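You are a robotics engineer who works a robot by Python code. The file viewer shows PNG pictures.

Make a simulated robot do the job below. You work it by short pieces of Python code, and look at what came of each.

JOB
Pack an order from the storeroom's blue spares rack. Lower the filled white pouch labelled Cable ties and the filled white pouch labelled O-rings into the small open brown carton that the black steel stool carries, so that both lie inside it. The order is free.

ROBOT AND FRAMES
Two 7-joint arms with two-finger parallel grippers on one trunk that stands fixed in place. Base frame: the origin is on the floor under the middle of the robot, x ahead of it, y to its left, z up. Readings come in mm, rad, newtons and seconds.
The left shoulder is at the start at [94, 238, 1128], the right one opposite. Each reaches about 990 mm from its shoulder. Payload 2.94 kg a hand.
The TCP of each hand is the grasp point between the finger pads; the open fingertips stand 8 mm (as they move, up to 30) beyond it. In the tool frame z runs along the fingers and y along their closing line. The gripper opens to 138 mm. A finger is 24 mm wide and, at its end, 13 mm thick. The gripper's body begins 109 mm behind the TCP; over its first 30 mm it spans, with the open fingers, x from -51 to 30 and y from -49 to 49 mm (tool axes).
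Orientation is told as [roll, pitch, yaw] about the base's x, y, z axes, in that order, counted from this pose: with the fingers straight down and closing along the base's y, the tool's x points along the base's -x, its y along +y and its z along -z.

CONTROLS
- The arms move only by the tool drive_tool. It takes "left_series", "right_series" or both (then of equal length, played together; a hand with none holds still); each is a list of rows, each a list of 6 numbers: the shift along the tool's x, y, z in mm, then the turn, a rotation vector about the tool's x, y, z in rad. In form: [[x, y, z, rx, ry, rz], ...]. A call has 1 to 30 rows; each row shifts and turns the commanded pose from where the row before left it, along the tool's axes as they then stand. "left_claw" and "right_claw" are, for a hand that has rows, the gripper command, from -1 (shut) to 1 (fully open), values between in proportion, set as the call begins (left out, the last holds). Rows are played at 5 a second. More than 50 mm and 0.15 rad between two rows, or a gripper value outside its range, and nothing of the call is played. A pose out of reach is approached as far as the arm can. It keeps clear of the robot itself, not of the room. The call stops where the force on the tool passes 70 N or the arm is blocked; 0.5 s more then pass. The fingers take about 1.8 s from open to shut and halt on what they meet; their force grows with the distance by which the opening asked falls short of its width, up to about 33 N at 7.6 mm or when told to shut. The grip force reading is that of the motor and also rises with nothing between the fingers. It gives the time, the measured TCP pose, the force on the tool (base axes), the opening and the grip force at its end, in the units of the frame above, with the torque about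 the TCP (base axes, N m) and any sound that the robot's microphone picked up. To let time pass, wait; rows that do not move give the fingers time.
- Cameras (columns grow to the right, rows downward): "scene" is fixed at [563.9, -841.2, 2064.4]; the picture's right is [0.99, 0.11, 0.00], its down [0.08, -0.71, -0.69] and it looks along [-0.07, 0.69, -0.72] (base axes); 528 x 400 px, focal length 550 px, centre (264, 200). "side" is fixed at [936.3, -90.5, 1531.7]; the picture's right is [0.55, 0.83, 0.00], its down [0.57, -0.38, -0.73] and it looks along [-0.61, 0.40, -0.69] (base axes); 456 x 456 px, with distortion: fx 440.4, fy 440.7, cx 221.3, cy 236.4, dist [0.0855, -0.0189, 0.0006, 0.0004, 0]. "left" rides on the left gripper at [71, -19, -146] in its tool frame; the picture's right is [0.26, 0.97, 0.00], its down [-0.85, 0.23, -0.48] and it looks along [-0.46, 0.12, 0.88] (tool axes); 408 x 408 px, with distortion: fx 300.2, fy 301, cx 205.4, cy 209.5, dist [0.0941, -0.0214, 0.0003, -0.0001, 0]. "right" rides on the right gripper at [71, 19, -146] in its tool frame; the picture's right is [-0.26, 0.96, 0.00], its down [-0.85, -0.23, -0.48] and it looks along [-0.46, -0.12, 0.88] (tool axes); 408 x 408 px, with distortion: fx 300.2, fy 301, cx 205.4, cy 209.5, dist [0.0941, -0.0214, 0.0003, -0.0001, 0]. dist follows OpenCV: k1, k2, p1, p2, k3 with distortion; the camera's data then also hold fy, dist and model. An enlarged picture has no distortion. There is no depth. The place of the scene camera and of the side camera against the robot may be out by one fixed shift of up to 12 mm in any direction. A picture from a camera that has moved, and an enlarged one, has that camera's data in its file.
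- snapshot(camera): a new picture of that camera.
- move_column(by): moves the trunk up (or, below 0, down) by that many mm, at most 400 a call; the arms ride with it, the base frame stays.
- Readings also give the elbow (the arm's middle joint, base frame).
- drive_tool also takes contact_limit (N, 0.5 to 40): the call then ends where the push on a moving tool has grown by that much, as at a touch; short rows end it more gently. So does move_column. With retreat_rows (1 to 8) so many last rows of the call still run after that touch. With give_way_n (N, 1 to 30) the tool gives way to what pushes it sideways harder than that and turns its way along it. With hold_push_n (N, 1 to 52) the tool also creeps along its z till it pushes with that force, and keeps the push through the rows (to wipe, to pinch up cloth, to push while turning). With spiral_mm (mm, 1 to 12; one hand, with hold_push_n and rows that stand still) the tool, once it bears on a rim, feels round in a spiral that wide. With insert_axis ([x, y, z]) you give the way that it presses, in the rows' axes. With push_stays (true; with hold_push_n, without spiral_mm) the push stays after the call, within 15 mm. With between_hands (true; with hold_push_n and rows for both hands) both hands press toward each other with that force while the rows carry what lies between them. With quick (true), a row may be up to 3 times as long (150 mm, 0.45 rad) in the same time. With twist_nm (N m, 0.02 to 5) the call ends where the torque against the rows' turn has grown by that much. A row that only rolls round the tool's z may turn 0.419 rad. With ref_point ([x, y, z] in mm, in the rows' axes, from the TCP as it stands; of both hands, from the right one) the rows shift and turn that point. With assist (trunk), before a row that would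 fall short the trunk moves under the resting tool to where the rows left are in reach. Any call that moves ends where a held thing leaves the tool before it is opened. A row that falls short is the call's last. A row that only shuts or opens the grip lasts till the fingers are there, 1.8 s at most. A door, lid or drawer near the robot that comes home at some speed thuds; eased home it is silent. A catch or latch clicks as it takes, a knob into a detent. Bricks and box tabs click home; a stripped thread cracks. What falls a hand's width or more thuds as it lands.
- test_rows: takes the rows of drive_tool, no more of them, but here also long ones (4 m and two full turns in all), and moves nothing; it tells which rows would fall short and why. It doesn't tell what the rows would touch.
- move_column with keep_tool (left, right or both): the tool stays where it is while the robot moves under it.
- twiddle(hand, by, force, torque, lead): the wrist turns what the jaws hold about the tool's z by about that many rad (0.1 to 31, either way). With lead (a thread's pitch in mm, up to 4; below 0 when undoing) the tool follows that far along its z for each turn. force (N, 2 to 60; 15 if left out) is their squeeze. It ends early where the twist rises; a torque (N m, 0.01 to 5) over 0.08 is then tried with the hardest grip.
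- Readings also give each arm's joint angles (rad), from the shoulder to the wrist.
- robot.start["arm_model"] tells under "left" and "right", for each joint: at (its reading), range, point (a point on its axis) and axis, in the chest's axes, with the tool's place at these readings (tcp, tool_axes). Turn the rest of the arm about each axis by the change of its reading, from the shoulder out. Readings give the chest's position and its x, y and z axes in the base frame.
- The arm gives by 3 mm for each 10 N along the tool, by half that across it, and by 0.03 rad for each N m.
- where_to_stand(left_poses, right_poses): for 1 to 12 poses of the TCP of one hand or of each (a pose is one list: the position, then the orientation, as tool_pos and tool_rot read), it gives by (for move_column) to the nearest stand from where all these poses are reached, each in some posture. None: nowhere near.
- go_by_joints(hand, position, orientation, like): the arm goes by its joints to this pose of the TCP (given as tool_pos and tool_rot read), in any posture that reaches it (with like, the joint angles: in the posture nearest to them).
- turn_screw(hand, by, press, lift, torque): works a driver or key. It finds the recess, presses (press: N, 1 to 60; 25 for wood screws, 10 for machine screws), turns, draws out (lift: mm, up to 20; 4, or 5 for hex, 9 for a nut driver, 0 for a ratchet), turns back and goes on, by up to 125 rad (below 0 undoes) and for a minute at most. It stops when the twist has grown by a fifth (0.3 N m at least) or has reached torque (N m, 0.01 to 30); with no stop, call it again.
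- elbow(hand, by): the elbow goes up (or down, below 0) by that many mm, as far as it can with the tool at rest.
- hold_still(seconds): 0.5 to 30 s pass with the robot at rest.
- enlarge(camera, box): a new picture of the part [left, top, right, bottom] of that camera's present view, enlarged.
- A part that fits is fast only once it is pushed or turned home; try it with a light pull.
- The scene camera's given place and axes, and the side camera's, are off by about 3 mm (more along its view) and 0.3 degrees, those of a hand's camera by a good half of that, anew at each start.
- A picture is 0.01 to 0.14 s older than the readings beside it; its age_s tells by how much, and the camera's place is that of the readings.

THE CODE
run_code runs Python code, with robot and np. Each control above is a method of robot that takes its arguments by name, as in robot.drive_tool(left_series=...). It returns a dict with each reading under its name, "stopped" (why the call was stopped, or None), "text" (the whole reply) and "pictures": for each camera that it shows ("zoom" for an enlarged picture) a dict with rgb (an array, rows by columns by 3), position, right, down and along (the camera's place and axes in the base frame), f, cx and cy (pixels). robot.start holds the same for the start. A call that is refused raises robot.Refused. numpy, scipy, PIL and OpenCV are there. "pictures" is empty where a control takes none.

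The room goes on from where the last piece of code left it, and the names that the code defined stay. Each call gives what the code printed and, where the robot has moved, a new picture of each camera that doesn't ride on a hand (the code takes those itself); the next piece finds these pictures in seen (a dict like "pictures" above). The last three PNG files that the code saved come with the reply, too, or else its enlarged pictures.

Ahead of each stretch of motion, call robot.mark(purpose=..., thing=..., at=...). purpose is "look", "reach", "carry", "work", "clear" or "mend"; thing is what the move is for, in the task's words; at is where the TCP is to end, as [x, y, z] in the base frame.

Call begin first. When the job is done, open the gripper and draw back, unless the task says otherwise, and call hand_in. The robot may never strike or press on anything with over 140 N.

Request:
begin()

```text
The code runs in /workdir/runs/start0.
time: 0.0
left_tool_pos: [292.8, 316.8, 1171.6]
left_tool_rot: [0.001, -0.001, 0.0]
left_force: [0.3, -0.3, 0.3]
left_moment: [-0.02, 0.01, 0.01]
left_grip_width: 138.1
left_gripper_force: 0.1
left_joint angles: [2.286, -0.213, 1.333, 2.117, -2.311, -2.011, -1.688]
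left_elbow: [369.1, 19.8, 1262.4]
right_tool_pos: [509.3, 19.5, 1184.2]
right_tool_rot: [0.0, 0.0, -0.001]
right_force: [-0.1, -0.2, 0.0]
right_moment: [0.02, 0.03, 0.01]
right_grip_width: 137.8
right_gripper_force: 0.0
right_joint angles: [2.101, 0.668, -1.098, 1.274, -1.199, 1.972, -1.95]
right_elbow: [428.1, -284.5, 1295.4]
trunk travel left (down, up): [-270.0, 464.0]
chest position: [52.8, 0.5, 1098.8]
chest axes: [[0.9891, -0.0004, -0.1469], [0.0004, 1.0, 0.0], [0.1469, 0.0, 0.9891]]
at 0 s; pictures: scene, side
```

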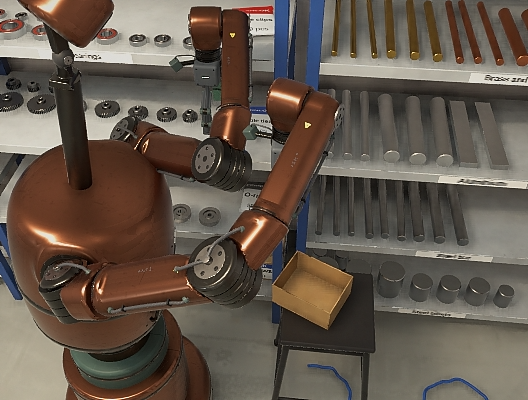

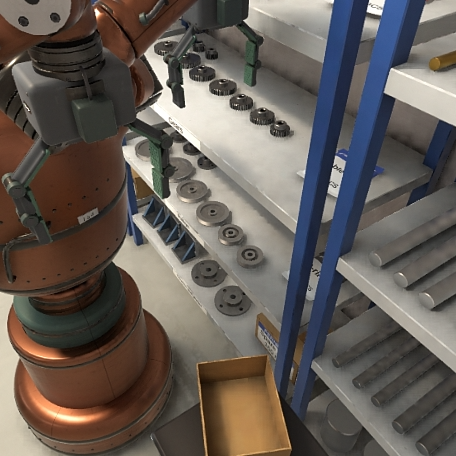

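```python
from PIL import Image
import json
print(robot.start.keys())
print(robot.start['arm_model'])
def sv(p,name,scale=1):
    im=Image.fromarray(p['rgb'])
    if scale!=1: im=im.resize((int(im.width*scale),int(im.height*scale)),Image.LANCZOS)
    im.save(name)
P={}
for c in ['scene','side','left','right']:
    r=robot.snapshot(camera=c)
    P[c]=r['pictures'][c]
    print(c,{k:v for k,v in P[c].items() if k!='rgb'})
sv(P['scene'],'a.png',2);sv(P['left'],'b.png',2);sv(P['right'],'c.png',2)
```

```text
dict_keys(['stopped', 'text', 'time', 'left_tool_pos', 'left_tool_rot', 'left_force', 'left_moment', 'left_grip_width', 'left_gripper_force', 'left_joint angles', 'left_elbow', 'right_tool_pos', 'right_tool_rot', 'right_force', 'right_moment', 'right_grip_width', 'right_gripper_force', 'right_joint angles', 'right_elbow', 'trunk travel left (down, up)', 'chest position', 'chest axes', 'pictures', 'arm_model'])
{'left': {'at': [2.28603, -0.21223, 1.33378, 2.11691, -2.31064, -2.0101, -1.68721], 'range': [[-1.15192, 2.96706], [-0.40143, 2.56563], [-2.56563, 2.56563], [0.03491, 2.51327], [-2.86234, 2.86234], [-2.00713, 2.00713], [-3.00197, 3.00197]], 'point': [[19.6, 174.9, 0.1], [36.1, 238.2, 34.7], [109.9, 166.6, 79.8], [288.9, 20.7, 207.7], [291.7, 113.8, 275.3], [188.3, 317.4, 361.0], [196.4, 317.4, 306.6]], 'axis': [[0.0001, -0.9553, -0.2955], [-0.6561, -0.2231, 0.721], [-0.6579, 0.6372, -0.4015], [-0.7246, -0.3901, 0.5681], [0.1662, -0.8989, -0.4053], [0.9825, 0.1158, 0.146], [-0.147, -0.0001, 0.9891]], 'slides': [False, False, False, False, False, False, False], 'tcp': [226.1, 317.5, 106.8], 'tool_axes': [[-0.9891, 0.0004, -0.147], [0.0004, 1.0, 0.0002], [0.147, 0.0001, -0.9891]]}, 'right': {'at': [2.10068, 0.66881, -1.09711, 1.27444, -1.19904, 1.97135, -1.94901], 'range':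 [[-1.15192, 2.96706], [-0.40143, 2.56563], [-2.56563, 2.56563], [0.03491, 2.51327], [-2.86234, 2.86234], [-2.00713, 2.00713], [-3.00197, 3.00197]], 'point': [[19.6, -175.0, 0.1], [38.4, -239.2, 31.5], [128.8, -262.2, 94.1], [341.1, -285.6, 249.2], [396.0, -206.1, 311.7], [401.4, 19.2, 405.3], [409.4, 19.2, 350.9]], 'axis': [[-0.0001, -0.9553, 0.2955], [0.5058, -0.255, -0.8241], [0.8046, -0.2051, 0.5572], [-0.592, -0.2042, 0.7797], [0.2792, 0.8556, 0.436], [-0.9194, 0.3691, -0.1356], [0.1461, 0.0006, -0.9893]], 'slides': [False, False, False, False, False, False, False], 'tcp': [438.9, 19.3, 151.0], 'tool_axes': [[-0.9893, -0.0002, -0.1461], [-0.0003, 1.0, 0.0006], [0.1461, 0.0006, -0.9893]]}}
scene {'position': array([ 563.9, -841.2, 2064.4]), 'right': array([0.9943, 0.1066, 0.    ]), 'down': array([ 0.0767, -0.715 , -0.6949]), 'along': array([-0.0741,  0.6909, -0.7191]), 'f': 549.5, 'cx': 264.0, 'cy': 200.0, 'age_s': 0.056}
side {'position': array([ 936.3,  -90.5, 1531.7]), 'right': array([0.5525, 0.8335, 0.    ]), 'down': array([ 0.5721, -0.3792, -0.7273]), 'along': array([-0.6062,  0.4018, -0.6863]), 'f': 440.4, 'cx': 221.3, 'cy': 236.4, 'fy': 440.7, 'dist': array([ 0.0855, -0.0189,  0.0006,  0.0004,  0.    ]), 'model': 'radial', 'age_s': 0.102}
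left {'position': array([ 223. ,  300. , 1317.3]), 'right': array([-0.2623,  0.965 ,  0.0015]), 'down': array([0.8492, 0.2301, 0.4751]), 'along': array([ 0.4582,  0.1259, -0.88  ]), 'f': 300.2, 'cx': 205.4, 'cy': 209.5, 'fy': 301.0, 'dist': array([ 0.0941, -0.0214,  0.0003, -0.0001,  0.    ]), 'model': 'radial', 'age_s': 0.035}
right {'position': array([ 439.2,   40.1, 1330.1]), 'right': array([0.2626, 0.9649, 0.0014]), 'down': array([ 0.8489, -0.2317,  0.4751]), 'along': array([ 0.4587, -0.1236, -0.88  ]), 'f': 300.2, 'cx': 205.4, 'cy': 209.5, 'fy': 301.0, 'dist': array([ 0.0941, -0.0214,  0.0003, -0.0001,  0.    ]), 'model': 'radial', 'age_s': 0.047}
at 0 s; pictures: a.png, b.png, c.png
```

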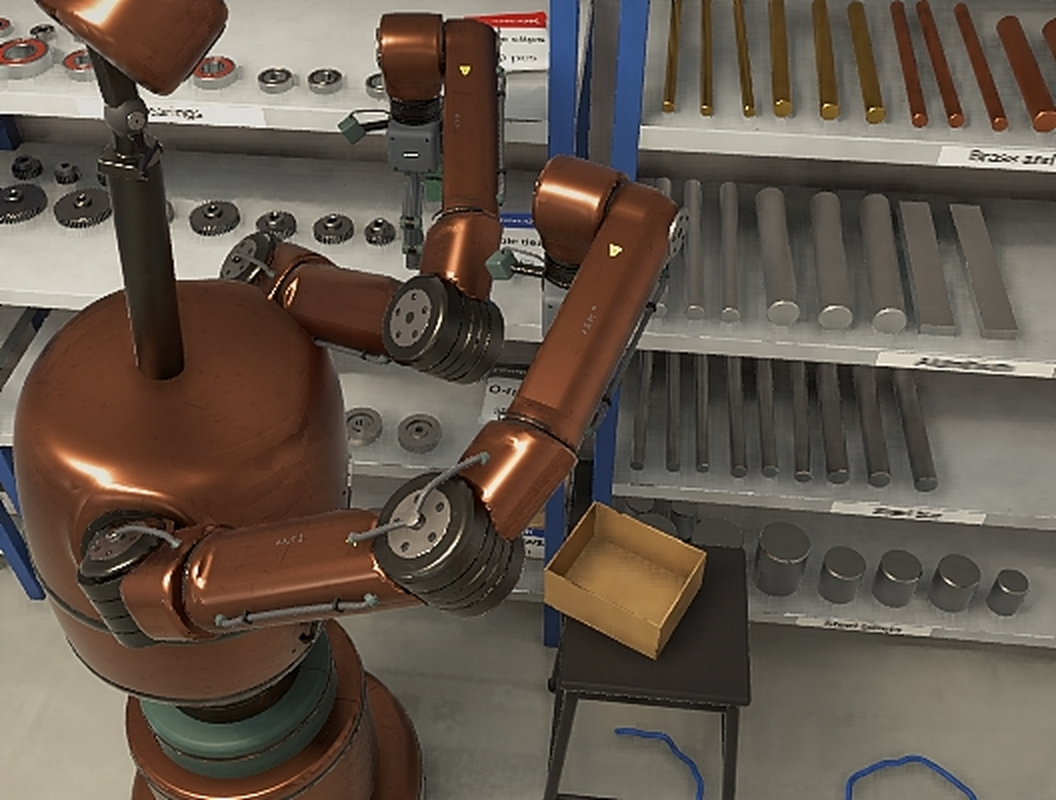

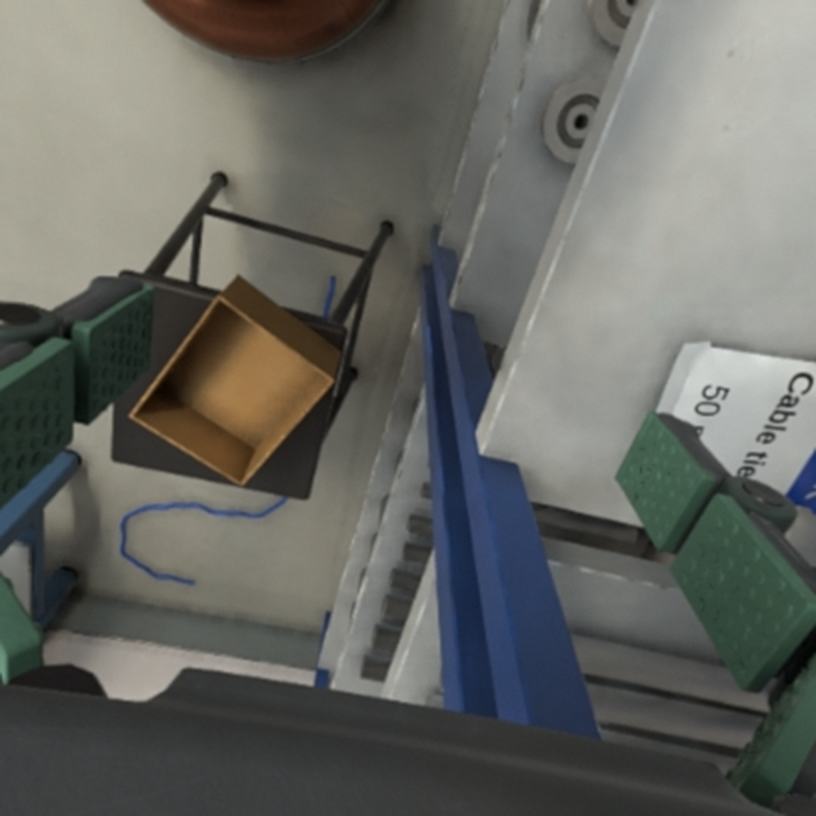

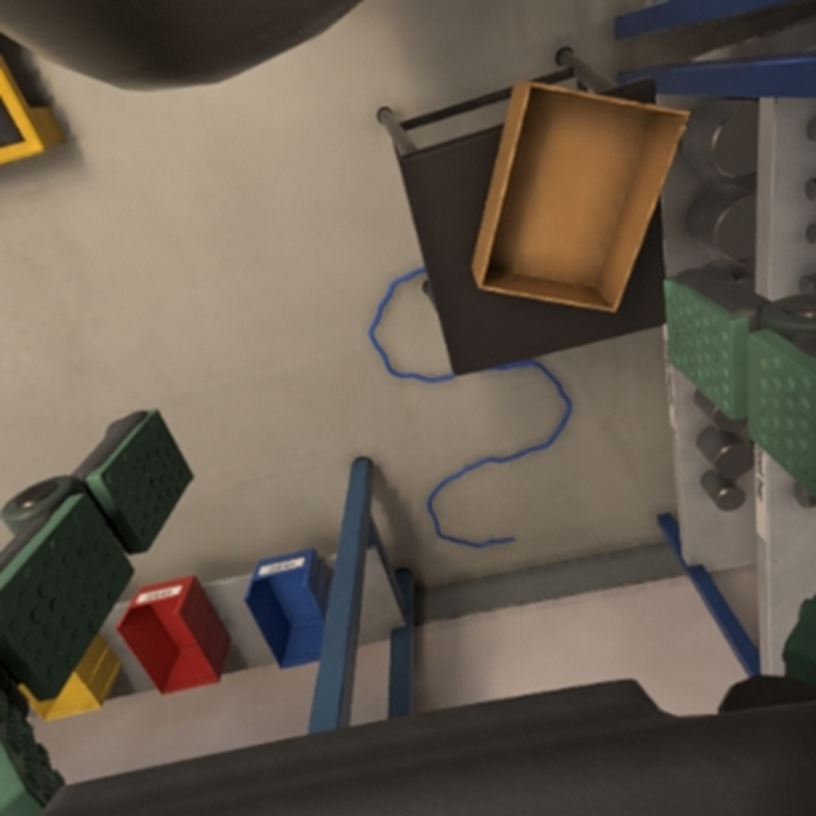

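```python
Z={}
def zoom(c,box,name):
    r=robot.enlarge(camera=c,box=box); p=r['pictures']['zoom']; Z[name]=p
    print(name,p['rgb'].shape,{k:v for k,v in p.items() if k!='rgb'})
    sv(p,name+'.png'); return p
zoom('side',[280,110,420,250],'z1');zoom('side',[220,220,380,380],'z2');zoom('scene',[190,90,330,290],'z3')
```

```text
z1 (456, 456, 3) {'position': array([ 936.3,  -90.5, 1531.7]), 'right': array([0.5525, 0.8335, 0.    ]), 'down': array([ 0.5721, -0.3792, -0.7273]), 'along': array([-0.6062,  0.4018, -0.6863]), 'f': 1446.1, 'cx': -188.5, 'cy': 411.4, 'age_s': 0.102}
z2 (456, 456, 3) {'position': array([ 936.3,  -90.5, 1531.7]), 'right': array([0.5525, 0.8335, 0.    ]), 'down': array([ 0.5721, -0.3792, -0.7273]), 'along': array([-0.6062,  0.4018, -0.6863]), 'f': 1266.6, 'cx': 4.0, 'cy': 47.1, 'age_s': 0.102}
z3 (400, 528, 3) {'position': array([ 563.9, -841.2, 2064.4]), 'right': array([0.9943, 0.1066, 0.    ]), 'down': array([ 0.0767, -0.715 , -0.6949]), 'along': array([-0.0741,  0.6909, -0.7191]), 'f': 1099.0, 'cx': 272.0, 'cy': 220.0, 'age_s': 0.056}
at 0 s; pictures: z1.png, z2.png, z3.png
```

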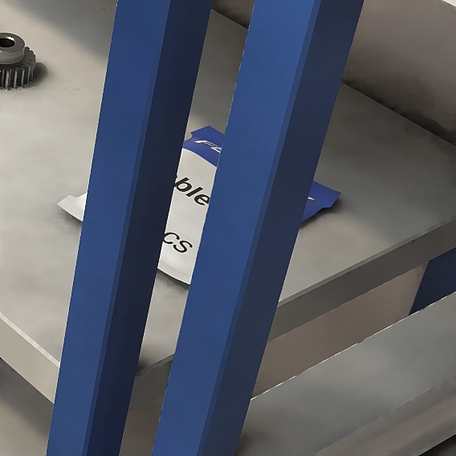

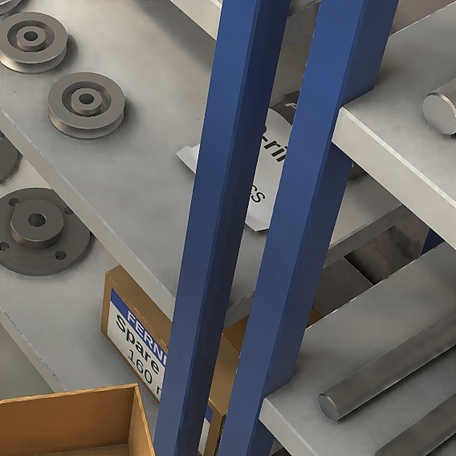

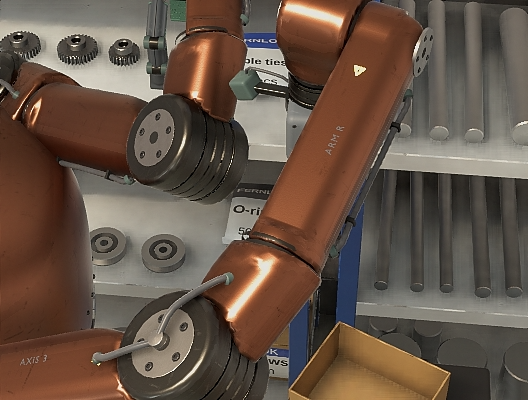

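```python
import cv2
def ray(p,u,v):
    if 'dist' in p and p.get('dist') is not None:
        K=np.array([[p['f'],0,p['cx']],[0,p.get('fy',p['f']),p['cy']],[0,0,1]])
        x,y=cv2.undistortPoints(np.array([[[u,v]]],float),K,np.array(p['dist'],float))[0,0]
    else:
        x,y=(u-p['cx'])/p['f'],(v-p['cy'])/p['f']
    d=x*np.array(p['right'])+y*np.array(p['down'])+np.array(p['along'])
    return np.array(p['position'],float),d/np.linalg.norm(d)
def proj(p,X):
    d=np.array(X,float)-p['position']
    x,y,z=d@p['right'],d@p['down'],d@p['along']
    x/=z;y/=z
    if p.get('dist') is not None:
        k1,k2,p1,p2,k3=p['dist'];r2=x*x+y*y
        s=1+k1*r2+k2*r2*r2+k3*r2**3
        x,y=x*s+2*p1*x*y+p2*(r2+2*x*x),y*s+p1*(r2+2*y*y)+2*p2*x*y
    return np.array([p['cx']+p['f']*x,p['cy']+p.get('fy',p['f'])*y])
def tri(*obs):
    A=np.zeros((3,3));b=np.zeros(3);R=[]
    for p,u,v in obs:
        o,d=ray(p,u,v);M=np.eye(3)-np.outer(d,d);A+=M;b+=M@o;R.append((o,M))
    X=np.linalg.solve(A,b)
    return X.round(1),[round(float(np.linalg.norm(M@(X-o))),1) for o,M in R]
def onz(p,u,v,z):
    o,d=ray(p,u,v);return (o+d*(z-o[2])/d[2]).round(1)
def ony(p,u,v,y):
    o,d=ray(p,u,v);return (o+d*(y-o[1])/d[1]).round(1)
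zoom('left',[208,130,408,330],'z4');zoom('scene',[220,85,310,155],'z5');zoom('scene',[220,160,310,230],'z6')
```

```text
z4 (408, 408, 3) {'position': array([ 223. ,  300. , 1317.3]), 'right': array([-0.2623,  0.965 ,  0.0015]), 'down': array([0.8492, 0.2301, 0.4751]), 'along': array([ 0.4582,  0.1259, -0.88  ]), 'f': 620.9, 'cx': -0.9, 'cy': 162.9, 'age_s': 0.035}
z5 (400, 528, 3) {'position': array([ 563.9, -841.2, 2064.4]), 'right': array([0.9943, 0.1066, 0.    ]), 'down': array([ 0.0767, -0.715 , -0.6949]), 'along': array([-0.0741,  0.6909, -0.7191]), 'f': 3140.0, 'cx': 258.3, 'cy': 657.1, 'age_s': 0.056}
z6 (400, 528, 3) {'position': array([ 563.9, -841.2, 2064.4]), 'right': array([0.9943, 0.1066, 0.    ]), 'down': array([ 0.0767, -0.715 , -0.6949]), 'along': array([-0.0741,  0.6909, -0.7191]), 'f': 3140.0, 'cx': 258.3, 'cy': 228.6, 'age_s': 0.056}
at 0 s; pictures: z4.png, z5.png, z6.png
```

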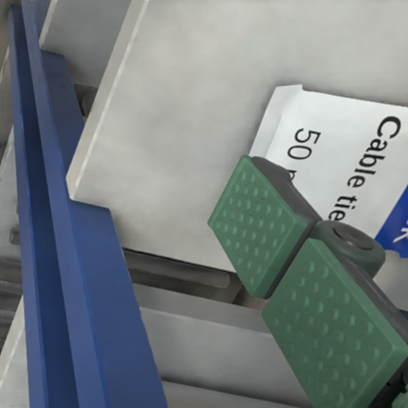

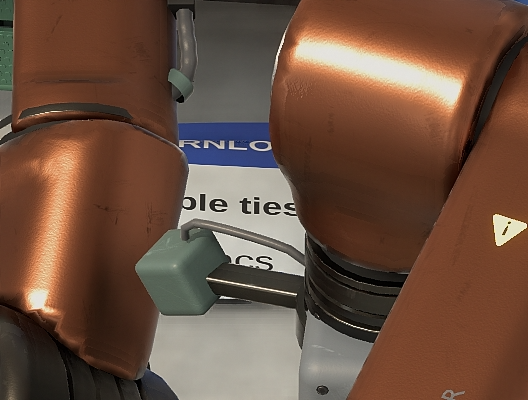

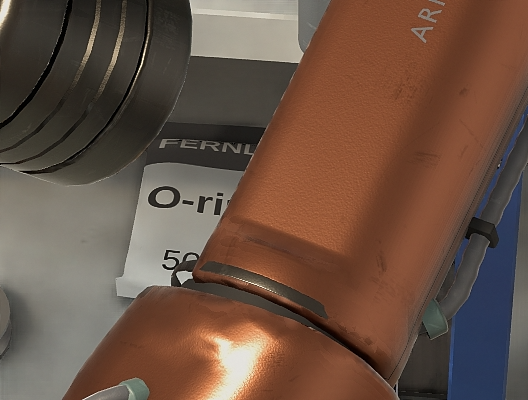

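```python
print('CT corner',tri((Z['z4'],276,86),(Z['z1'],57,205)))
print('CT seam',tri((Z['z4'],302,85),(Z['z1'],70,194)))
print('CT e',tri((Z['z4'],360,180),(Z['z1'],201,198),(Z['z5'],219,206)))
print('OR corner',tri((Z['z6'],117,296),(Z['z2'],176,154)))
print('OR seam',tri((Z['z6'],116,278),(Z['z2'],187,146)))
# carton corners
L=P['left'];R=P['right'];S=P['scene'];D=P['side']
print(tri((L,221/2,296/2),(R,527/2,84/2),(S,545/2,570/2),(D,197,363)))
print(tri((L,333/2,380/2),(R,689/2,112/2),(S,595/2,503/2),(D,268,355)))
print(tri((L,242/2,485/2),(R,617/2,311/2),(S,706/2,553/2)))
print(tri((L,130/2,415/2),(R,478/2,288/2),(S,660/2,627/2)))
print('bottom',tri((L,240/2,276/2),(S,545/2,603/2)))
print('stool',tri((L,111/2,461/2),(R,455/2,374/2),(S,750/2,702/2)))
zoom('side',[300,130,400,210],'z7');zoom('side',[265,240,355,320],'z8');zoom('side',[230,0,456,226],'z9')
```

```text
CT corner (array([322.4, 522.7, 928.8]), [3.8, 3.8])
CT seam (array([317.2, 539.4, 928.7]), [3.9, 3.9])
CT e (array([377.1, 615.7, 927.1]), [5.6, 5.1, 7.6])
OR corner (array([325.2, 519.6, 580.7]), [3.9, 3.9])
OR seam (array([322.2, 536.4, 579.5]), [3.9, 3.9])
(array([474.5, 150.4, 655.9]), [1.8, 6.6, 9.5, 2.7])
(array([543.2, 294. , 653.4]), [4.3, 8.0, 9.4, 2.6])
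(array([725.5, 209.6, 651.7]), [4.8, 6.8, 7.6])
(array([655.3,  63.6, 654.1]), [3.5, 6.6, 9.1])
bottom (array([480.8, 149.9, 562. ]), [4.7, 4.7])
stool (array([799.2,   8.8, 558.1]), [3.9, 9.5, 9.7])
z7 (456, 456, 3) {'position': array([ 936.3,  -90.5, 1531.7]), 'right': array([0.5525, 0.8335, 0.    ]), 'down': array([ 0.5721, -0.3792, -0.7273]), 'along': array([-0.6062,  0.4018, -0.6863]), 'f': 2045.3, 'cx': -362.7, 'cy': 533.6, 'age_s': 0.102}
z8 (456, 456, 3) {'position': array([ 936.3,  -90.5, 1531.7]), 'right': array([0.5525, 0.8335, 0.    ]), 'down': array([ 0.5721, -0.3792, -0.7273]), 'along': array([-0.6062,  0.4018, -0.6863]), 'f': 2252.3, 'cx': -222.4, 'cy': 6.2, 'age_s': 0.102}
z9 (456, 456, 3) {'position': array([ 936.3,  -90.5, 1531.7]), 'right': array([0.5525, 0.8335, 0.    ]), 'down': array([ 0.5721, -0.3792, -0.7273]), 'along': array([-0.6062,  0.4018, -0.6863]), 'f': 908.5, 'cx': -17.5, 'cy': 477.0, 'age_s': 0.102}
at 0 s; pictures: z7.png, z8.png, z9.png
```

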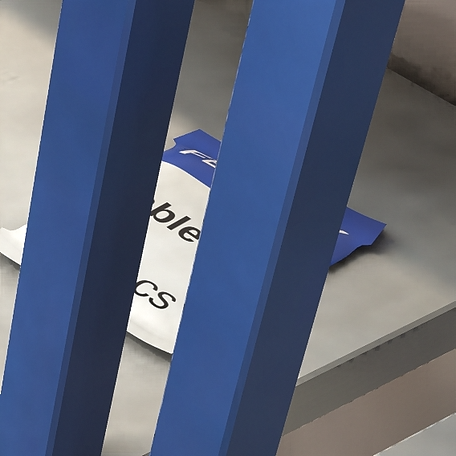

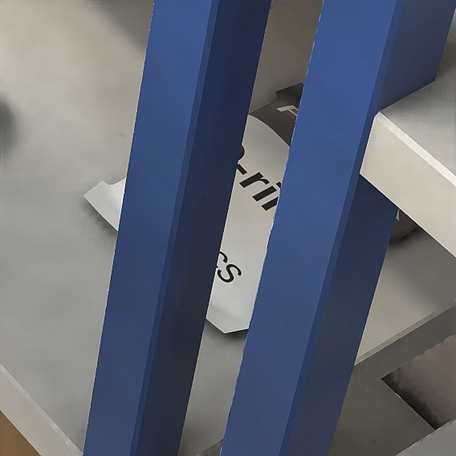

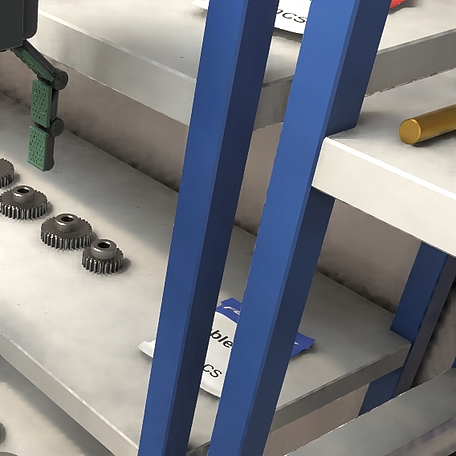

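```python
zoom('left',[55,125,185,255],'cl');zoom('right',[225,30,360,165],'cr');zoom('scene',[260,240,380,335],'cs')
for n,(u,v) in dict(bl=(199,129),br=(386,224),br2=(371,245),bl2=(173,138)).items(): print(n,onz(Z['z7'],u,v,928))
print('fl',onz(Z['z1'],57,205,928),'f',onz(Z['z1'],190,283,928))
for n,(u,v) in dict(fl=(83,195),fl2=(103,181),fr=(224,333),fr2=(247,328),bl=(303,84),bl2=(276,91)).items(): print(n,onz(Z['z8'],u,v,580))
```

```text
cl (408, 408, 3) {'position': array([ 223. ,  300. , 1317.3]), 'right': array([-0.2623,  0.965 ,  0.0015]), 'down': array([0.8492, 0.2301, 0.4751]), 'along': array([ 0.4582,  0.1259, -0.88  ]), 'f': 949.6, 'cx': 468.8, 'cy': 264.6, 'age_s': 0.035}
cr (408, 408, 3) {'position': array([ 439.2,   40.1, 1330.1]), 'right': array([0.2626, 0.9649, 0.0014]), 'down': array([ 0.8489, -0.2317,  0.4751]), 'along': array([ 0.4587, -0.1236, -0.88  ]), 'f': 928.0, 'cx': -59.0, 'cy': 539.9, 'age_s': 0.047}
cs (400, 528, 3) {'position': array([ 563.9, -841.2, 2064.4]), 'right': array([0.9943, 0.1066, 0.    ]), 'down': array([ 0.0767, -0.715 , -0.6949]), 'along': array([-0.0741,  0.6909, -0.7191]), 'f': 2313.7, 'cx': 28.2, 'cy': -168.4, 'age_s': 0.056}
bl [304.5 694.9 928. ]
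br [422.3 710.3 928. ]
br2 [430.8 689.7 928. ]
bl2 [303.3 676.8 928. ]
fl [320.6 528.7 928. ] f [438.8 544.2 928. ]
fl [320.7 524.7 580. ]
fl2 [318.7 540.9 580. ]
fr [439.1 524.8 580. ]
fr2 [443.3 537.4 580. ]
bl [324.2 689.6 580. ]
bl2 [319.7 672.2 580. ]
at 0 s; pictures: cl.png, cr.png, cs.png
```

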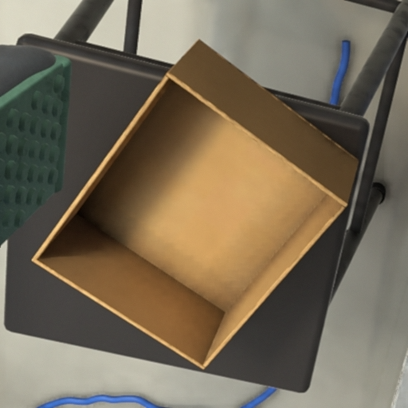

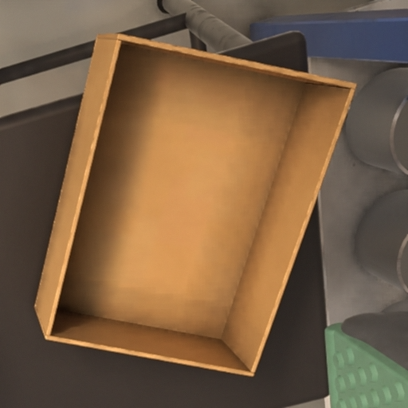

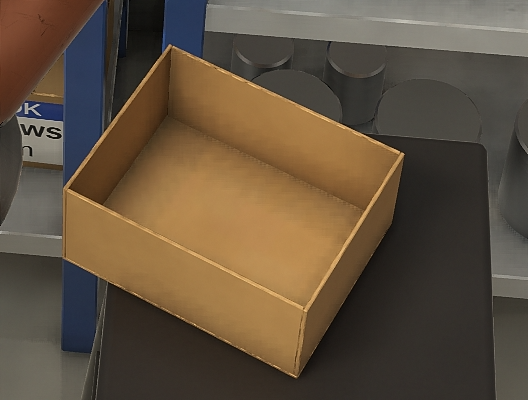

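```python
zoom('side',[170,330,296,456],'cd');zoom('side',[150,10,310,170],'fd');zoom('scene',[130,70,240,150],'fs')
```

```text
cd (456, 456, 3) {'position': array([ 936.3,  -90.5, 1531.7]), 'right': array([0.5525, 0.8335, 0.    ]), 'down': array([ 0.5721, -0.3792, -0.7273]), 'along': array([-0.6062,  0.4018, -0.6863]), 'f': 1603.3, 'cx': 185.7, 'cy': -332.8, 'age_s': 0.102}
fd (456, 456, 3) {'position': array([ 936.3,  -90.5, 1531.7]), 'right': array([0.5525, 0.8335, 0.    ]), 'down': array([ 0.5721, -0.3792, -0.7273]), 'along': array([-0.6062,  0.4018, -0.6863]), 'f': 1260.7, 'cx': 203.3, 'cy': 640.0, 'age_s': 0.102}
fs (400, 528, 3) {'position': array([ 563.9, -841.2, 2064.4]), 'right': array([0.9943, 0.1066, 0.    ]), 'down': array([ 0.0767, -0.715 , -0.6949]), 'along': array([-0.0741,  0.6909, -0.7191]), 'f': 2637.6, 'cx': 643.2, 'cy': 632.0, 'age_s': 0.056}
at 0 s; pictures: cd.png, fd.png, fs.png
```

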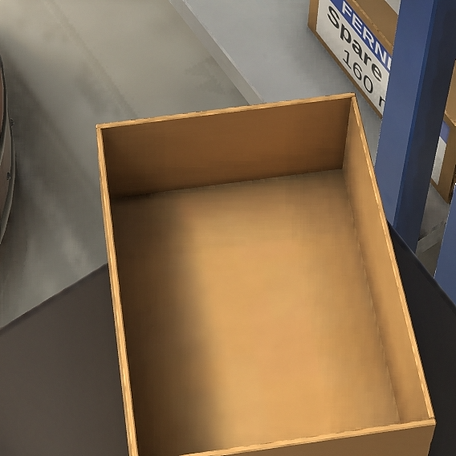

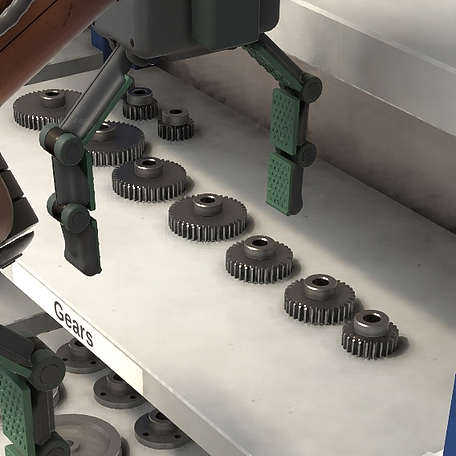

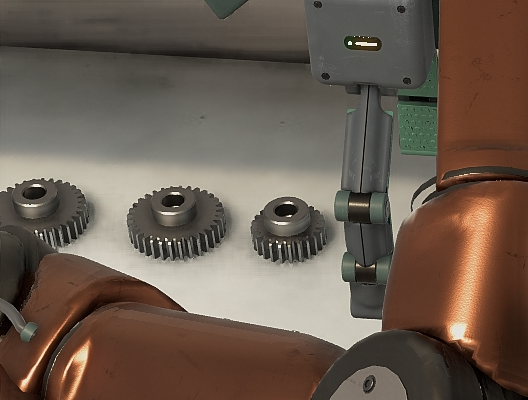

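```python
from scipy.optimize import least_squares
from scipy.spatial.transform import Rotation as Rot
camof=dict(z1='side',z2='side',z3='scene',z4='left',z5='scene',z6='scene',z7='side',z8='side',z9='side',cl='left',cr='right',cs='scene',cd='side',fd='side',fs='scene')
pts={
'A':[('cl',167,72),('cr',117,35),('cs',63,189),('cd',96,125)],
'B':[('cl',347,204),('cr',356,84),('cs',170,44),('cd',355,93)],
'C':[('cl',204,369),('cr',253,376),('cs',404,153),('cd',436,424)],
'D':[('cl',32,260),('cr',45,338),('cs',305,311)],
'Ab':[('cl',199,39),('cr',97,36),('cs',63,258)],
'Db':[('cr',34,308),('cs',297,378)],
'ct':[('z4',276,86),('z1',57,205)],'ct2':[('z4',302,85),('z1',70,194)],
'cte':[('z4',360,180),('z7',189,230),('z5',219,206)],
'or':[('z6',117,296),('z8',83,195)],'or2':[('z6',116,278),('z8',103,181)],
'g1':[('fd',371,318),('fs',286,209)],'g2':[('fd',320,281),('fs',173,200)],'g3':[('fd',260,242),('fs',35,191)],
}
known=[('fd',268,205,[280.8,385.8,1163.6]),('fd',288,215,[304.8,385.8,1163.6])]
cams=['scene','side','left','right']
def corr(p,c6):
    q=dict(p);Rm=Rot.from_rotvec(c6[3:]).as_matrix()
    q['position']=np.array(p['position'])+c6[:3]
    for k in('right','down','along'):q[k]=Rm@np.array(p[k])
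    return q
names=list(pts)
X0=np.array([tri(*[(Z[n],u,v) for n,u,v in pts[k]])[0] for k in names])
def res(x):
    C=x[:24].reshape(4,6);X=x[24:].reshape(-1,3);r=[]
    for k,Xk in zip(names,X):
        for n,u,v in pts[k]:
            r+=list((proj(corr(Z[n],C[cams.index(camof[n])]),Xk)-[u,v])/(1.5 if k!='cte' else 4))
    for n,u,v,Xk in known: r+=list((proj(corr(Z[n],C[cams.index(camof[n])]),Xk)-[u,v])/4)
    for i in range(4):
        r+=list(C[i,:3]/(7 if i<2 else 1.7))+list(C[i,3:]/np.radians(.3 if i<2 else .17))
    return np.array(r)
s=least_squares(res,np.r_[np.zeros(24),X0.ravel()],x_scale='jac')
CC=s.x[:24].reshape(4,6);print(CC[:,:3].round(1),np.degrees(CC[:,3:]).round(2),s.cost)
XP=dict(zip(names,s.x[24:].reshape(-1,3)))
for k in names:print(k,XP[k].round(1))
print(s.fun.round(1))
def cz(n): return corr(Z[n],CC[cams.index(camof[n])])
def cp(c): return corr(P[c],CC[cams.index(c)])
sv(P['side'],'a.png',2)
zoom('scene',[200,0,340,105],'s1');camof['s1']='scene'
zoom('scene',[0,0,200,170],'s2');camof['s2']='scene'
```

```text
[[-4.4 -1.9 -2.4]
 [-7.4  1.  -4.9]
 [-0.7  0.1  0.3]
 [ 1.1 -0.8 -0.4]] [[ 0.07  0.24  0.23]
 [-0.08 -0.03  0.21]
 [ 0.02  0.06 -0.08]
 [-0.12 -0.13 -0.01]] 5.096850781942319
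A [469.4 146.9 660.1]
B [537.8 291.3 659.7]
C [717.9 205.9 659.7]
D [648.8  61.9 659.9]
Ab [470.  147.3 569.8]
Db [649.7  61.3 571.5]
ct [319.7 518.2 930. ]
ct2 [314.5 534.6 930.1]
cte [369.6 609.6 930.5]
or [308.6 525.  568.9]
or2 [305.4 542.5 567.1]
g1 [142.3 611.5 947.5]
g2 [ 61.3 613.9 947.6]
g3 [-37.9 614.  947.4]
[ 0.  -0.3 -0.   0.1  0.2 -0.1  0.  -0.1  0.4  0.2 -0.3  0.2 -0.2  0.1
 -0.  -0.2 -0.2  0.3 -0.1 -0.2 -0.   0.5  0.3 -0.3 -0.2 -0.3  0.3 -0.
  0.2  0.   0.  -0.2 -0.1 -0.   0.2 -0.1  0.2  0.2 -0.2  0.1  0.   0.
 -0.   0.   0.1  0.1 -0.1  0.1 -0.1  0.  -0.   0.2 -0.2 -0.3 -0.1 -0.3
 -0.1  0.3 -0.1 -0.3 -0.1  0.3  0.2 -0.4 -0.   0.4 -0.   0.1  0.  -0.
  0.1 -0.2 -0.   0.2 -0.5 -0.2 -0.2  0.7 -0.6 -0.3 -0.3  0.2  0.8  0.8
 -1.1  0.1 -0.7 -0.3 -0.1  0.7 -0.4  0.1  0.2  0.1  0.4 -0.4  0.7 -0.5
 -0.3 -0.7 -0.8 -0.1]
s1 (400, 528, 3) {'position': array([ 563.9, -841.2, 2064.4]), 'right': array([0.9943, 0.1066, 0.    ]), 'down': array([ 0.0767, -0.715 , -0.6949]), 'along': array([-0.0741,  0.6909, -0.7191]), 'f': 2072.4, 'cx': 241.4, 'cy': 754.3, 'age_s': 0.056}
s2 (400, 528, 3) {'position': array([ 563.9, -841.2, 2064.4]), 'right': array([0.9943, 0.1066, 0.    ]), 'down': array([ 0.0767, -0.715 , -0.6949]), 'along': array([-0.0741,  0.6909, -0.7191]), 'f': 1292.9, 'cx': 621.2, 'cy': 470.6, 'age_s': 0.056}
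at 0 s; pictures: a.png, s1.png, s2.png
```

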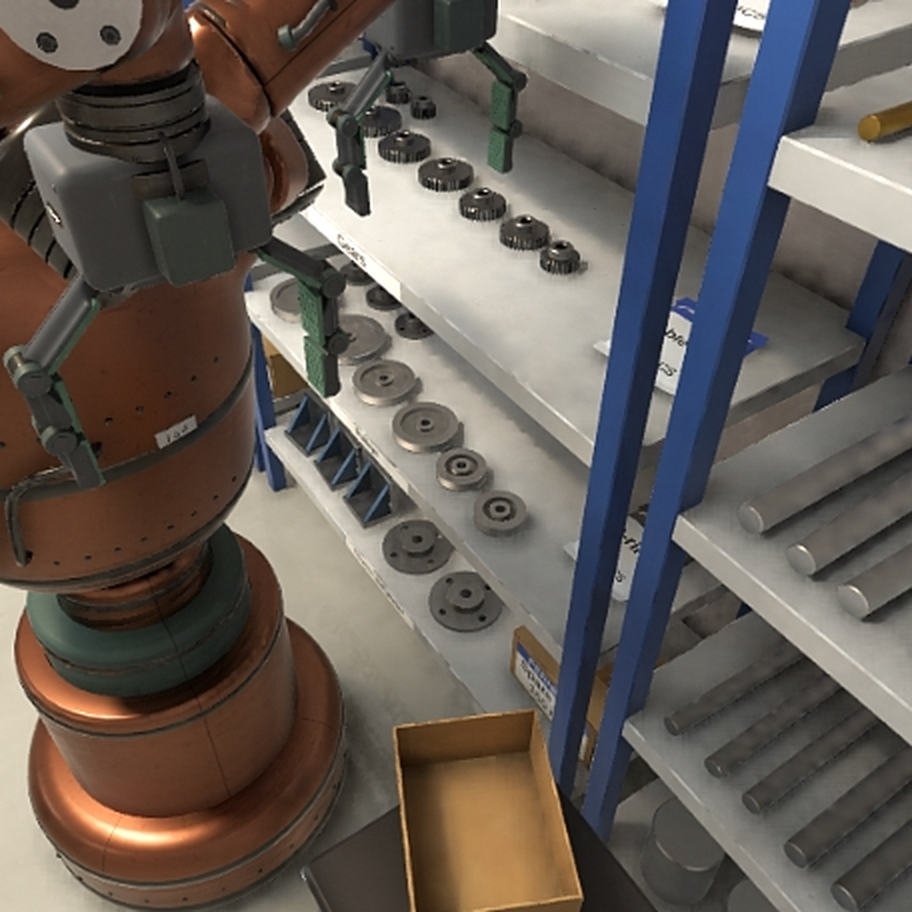

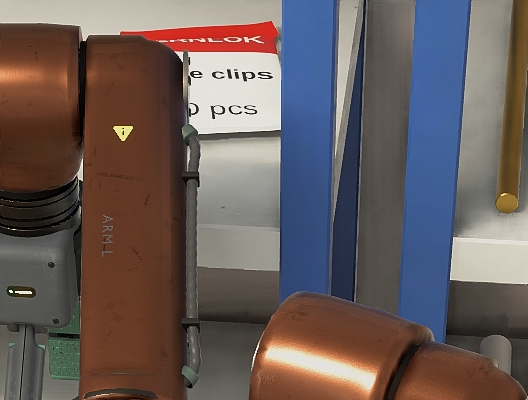

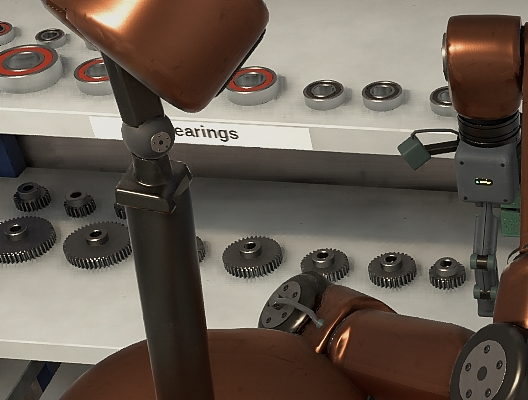

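```python
def plane(p,a,b):
    o,d1=ray(p,*a);_,d2=ray(p,*b);n=np.cross(d1,d2);n/=np.linalg.norm(n);return n,n@o
def line_at_x(pl,x):
    A=np.array([n[1:] for n,c in pl]);b=np.array([c-n[0]*x for n,c in pl]);return np.linalg.lstsq(A,b,rcond=None)[0].round(1)
pl=[plane(cz('z4'),(147,0),(75,199)),plane(cz('z1'),(0,312),(60,364)),plane(cz('z3'),(246,143),(286,146))]
print('mid front',line_at_x(pl,380),line_at_x(pl[:2],380),line_at_x([pl[0],pl[2]],380))
for z in(915,920):
    print(z,onz(cz('z4'),147,0,z),onz(cz('z4'),75,199,z),onz(cz('z4'),109,208,z),onz(cz('z4'),121,247,z),onz(cz('z4'),236,272,z))
yy=403
print('upper shelf front top',ony(cz('s1'),240,225,yy),'bottom',ony(cz('s1'),240,269,yy), 'side',ony(cz('z9'),196,80,yy),ony(cz('z9'),190,126,yy))
print('mid top', ony(cz('z3'),246,143,yy),'bottom',ony(cz('z3'),246,160,yy))
print('low top', ony(cz('z3'),120,284,yy),'bottom',ony(cz('z3'),120,296,yy),ony(cz('z2'),0,108,yy),ony(cz('z2'),170,320,yy))
print('post',ony(cz('s1'),280,225,yy),ony(cz('s1'),332,225,yy),ony(cz('s1'),403,225,yy),ony(cz('s1'),452,225,yy))
for n,(u,v) in dict(bl=(199,129),br=(386,224),br2=(371,245),bl2=(173,138)).items(): print(n,onz(cz('z7'),u,v,930))
print('fl',onz(cz('z1'),57,205,930),'f',onz(cz('z1'),190,283,930))
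for n,(u,v) in dict(fl=(83,195),fl2=(103,181),fr=(224,333),fr2=(247,328),bl=(303,84),bl2=(276,91)).items(): print(n,onz(cz('z8'),u,v,570))
print('pulley',tri((cz('z2'),88,98),(cz('z3'),164,249)),tri((cz('z2'),31,35),(cz('z3'),105,243)))
print('back',onz(cz('z9'),409,342,918),onz(cz('z9'),394,316,918))
```

```text
mid front [419.  919.1] [418.9 919.5] [419. 919.]
915 [291.3 418.6 915. ] [446.6 421.4 915. ] [447.5 449.2 915. ] [479.6 470.9 915. ] [478.7 570.2 915. ]
920 [290.5 417.1 920. ] [443.8 419.9 920. ] [444.7 447.3 920. ] [476.4 468.8 920. ] [475.5 566.8 920. ]
upper shelf front top [ 416.5  403.  1291.6] bottom [ 416.4  403.  1256.6] side [ 456.7  403.  1287.1] [ 457.9  403.  1254.5]
mid top [375.9 403.  933.6] bottom [375.1 403.  898. ]
low top [141.3 403.  573.7] bottom [137.8 403.  540.1] [170.9 403.  585.4] [453.8 403.  552.7]
post [ 444.2  403.  1293.4] [ 479.9  403.  1295.7] [ 528.3  403.  1298.8] [ 561.5  403.  1300.9]
bl [303.3 682.  930. ]
br [419.4 697.6 930. ]
br2 [427.8 677.4 930. ]
bl2 [302.1 664.1 930. ]
fl [319.6 518.3 930. ] f [436.  534.1 930. ]
fl [309.1 524.6 570. ]
fl2 [307.  540.9 570. ]
fr [427.9 525.2 570. ]
fr2 [432.1 537.8 570. ]
bl [312.1 690.  570. ]
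bl2 [307.6 672.6 570. ]
pulley (array([205.7, 489.7, 580.4]), [0.4, 0.4]) (array([ 94.8, 492.9, 581.5]), [1.2, 1.2])
back [472.4 800.2 918. ] [427.6 830.  918. ]
at 0 s; pictures: none, as the robot has not moved
```

```python
def zm(c,box,name):
    r=robot.enlarge(camera=c,box=box); p=r['pictures']['zoom']; Z[name]=p;camof[name]=c
    sv(p,name+'.png',2); return p
zm('left',[318,160,408,250],'p1');zm('side',[0,100,190,290],'p2');zm('side',[310,0,400,60],'p3')
```

```text
at 0 s; pictures: p1.png, p2.png, p3.png
```

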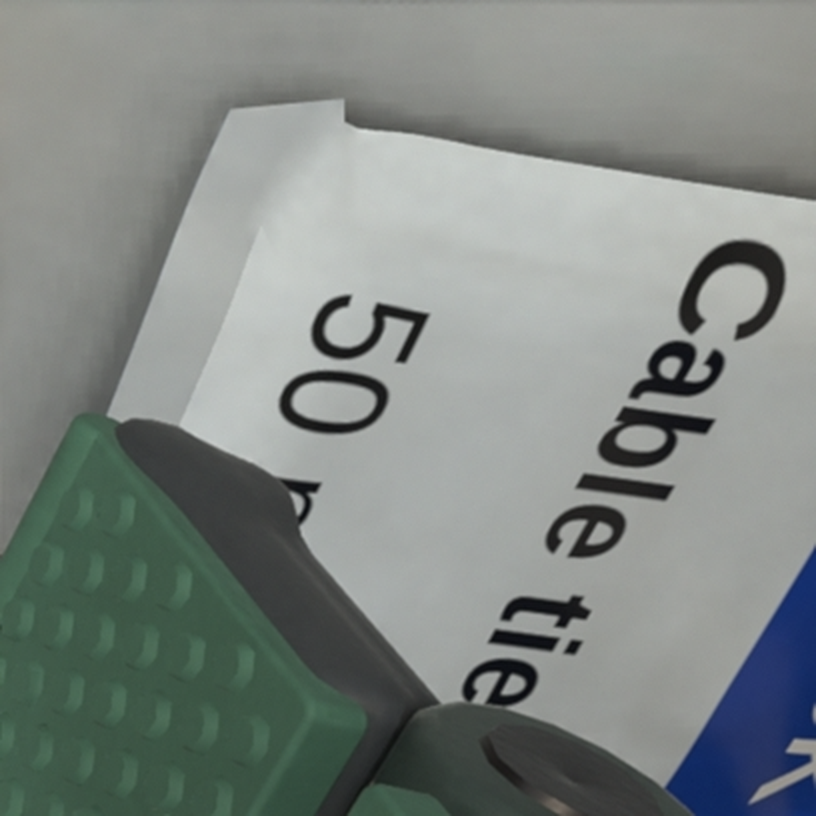

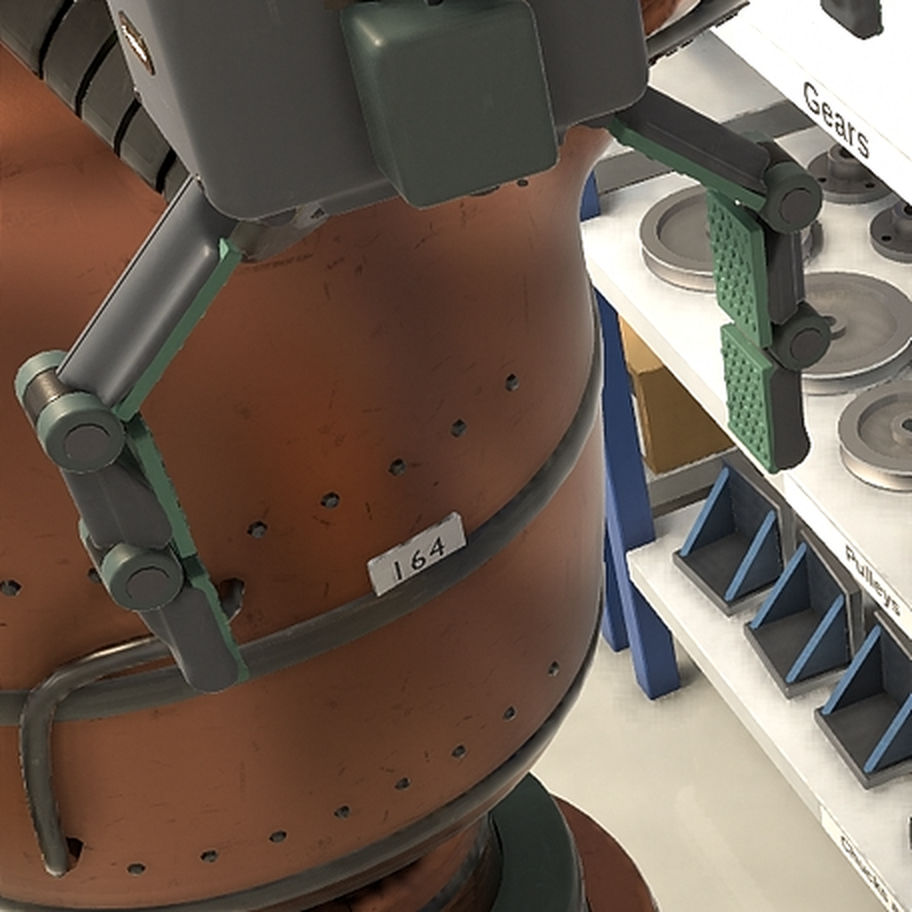

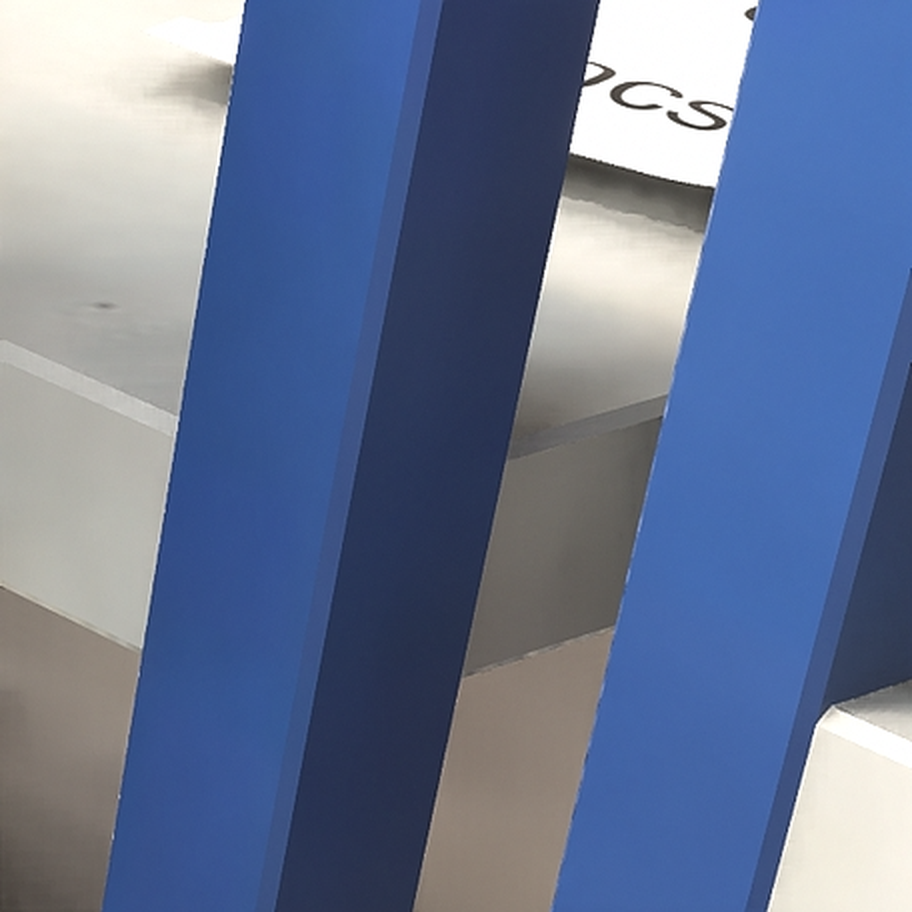

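```python
def onx(p,u,v,x):
    o,d=ray(p,u,v);return (o+d*(x-o[0])/d[0]).round(1)
T=np.array([509.3,19.5,1184.2])
for n,(u,v,dx) in dict(k1=(88,443,16),k2=(145,583,15),tipin=(247,678,12),tipout=(195,688,10),k1out=(55,450,16),k2out=(116,590,15),base=(235,252,12),K1=(794,208,16),K2=(806,345,15),Tin=(772,473,12),Tout=(810,455,10),K2out=(830,340,15),K1out=(822,203,16)).items():
    print(n,(onx(cz('p2'),u/2,v/2,T[0]+dx)-T).round(1))
for u,v in [(230,109),(344,99),(345,122),(420,135),(520,154),(660,177),(815,200),(108,413),(262,228),(182,425)]:
    print((u,v),onz(cz('p1'),u/2,v/2,930))
# letters
print('l top',tri((cz('p1'),672/2,492/2),(cz('z7'),190,217),(cz('z5'),204,193)))
print('l bot',tri((cz('p1'),580/2,478/2),(cz('z7'),167,228),(cz('z5'),204,214)))
print('e',tri((cz('p1'),587/2,532/2),(cz('z7'),190,233),(cz('z5'),219,206)))
print('c',tri((cz('z7'),143,288),(cz('z5'),243,263)),'s',tri((cz('z7'),164,299),(cz('z5'),264,264)))
print('OR r',tri((cz('z8'),245,185),(cz('z6'),201,213)),'-',tri((cz('z8'),241,170),(cz('z6'),189,202)))
```

```text
k1 [ 16.  -84.2  71. ]
k2 [ 15.  -83.8  31.2]
tipin [ 12.  -70.3  -7.6]
tipout [ 10.  -81.7  -6.4]
k1out [ 16.  -90.6  71.9]
k2out [ 15.  -89.8  32.1]
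base [ 12.  -44.  100.9]
K1 [16.  81.5 70.9]
K2 [15.  81.6 30.7]
Tin [12.  69.6 -7.1]
Tout [10.  81.9 -7.7]
K2out [15.  88.4 29.6]
K1out [16.  89.  69.8]
(230, 109) [320.1 518.6 930. ]
(344, 99) [314.2 534.3 930. ]
(345, 122) [317.5 536.2 930. ]
(420, 135) [316.4 548.1 930. ]
(520, 154) [315.3 564.2 930. ]
(660, 177) [313.1 586.6 930. ]
(815, 200) [310.3 611.3 930. ]
(108, 413) [371.7 523.8 930. ]
(262, 228) [336.4 532.3 930. ]
(182, 425) [370.6 536.1 930. ]
l top (array([360.8, 617.9, 931. ]), [0.8, 0.6, 1.0])
l bot (array([362.3, 601.1, 930.7]), [0.4, 0.6, 0.9])
e (array([370.9, 608.3, 930.6]), [0.5, 0.5, 0.8])
c (array([389.8, 559.8, 928.2]), [0.3, 0.3]) s (array([401.5, 562.3, 927.3]), [0.3, 0.3])
OR r (array([353.2, 607.3, 567.7]), [0.8, 0.8]) - (array([344.9, 611.3, 571.9]), [0.2, 0.2])
at 0 s; pictures: none, as the robot has not moved
```

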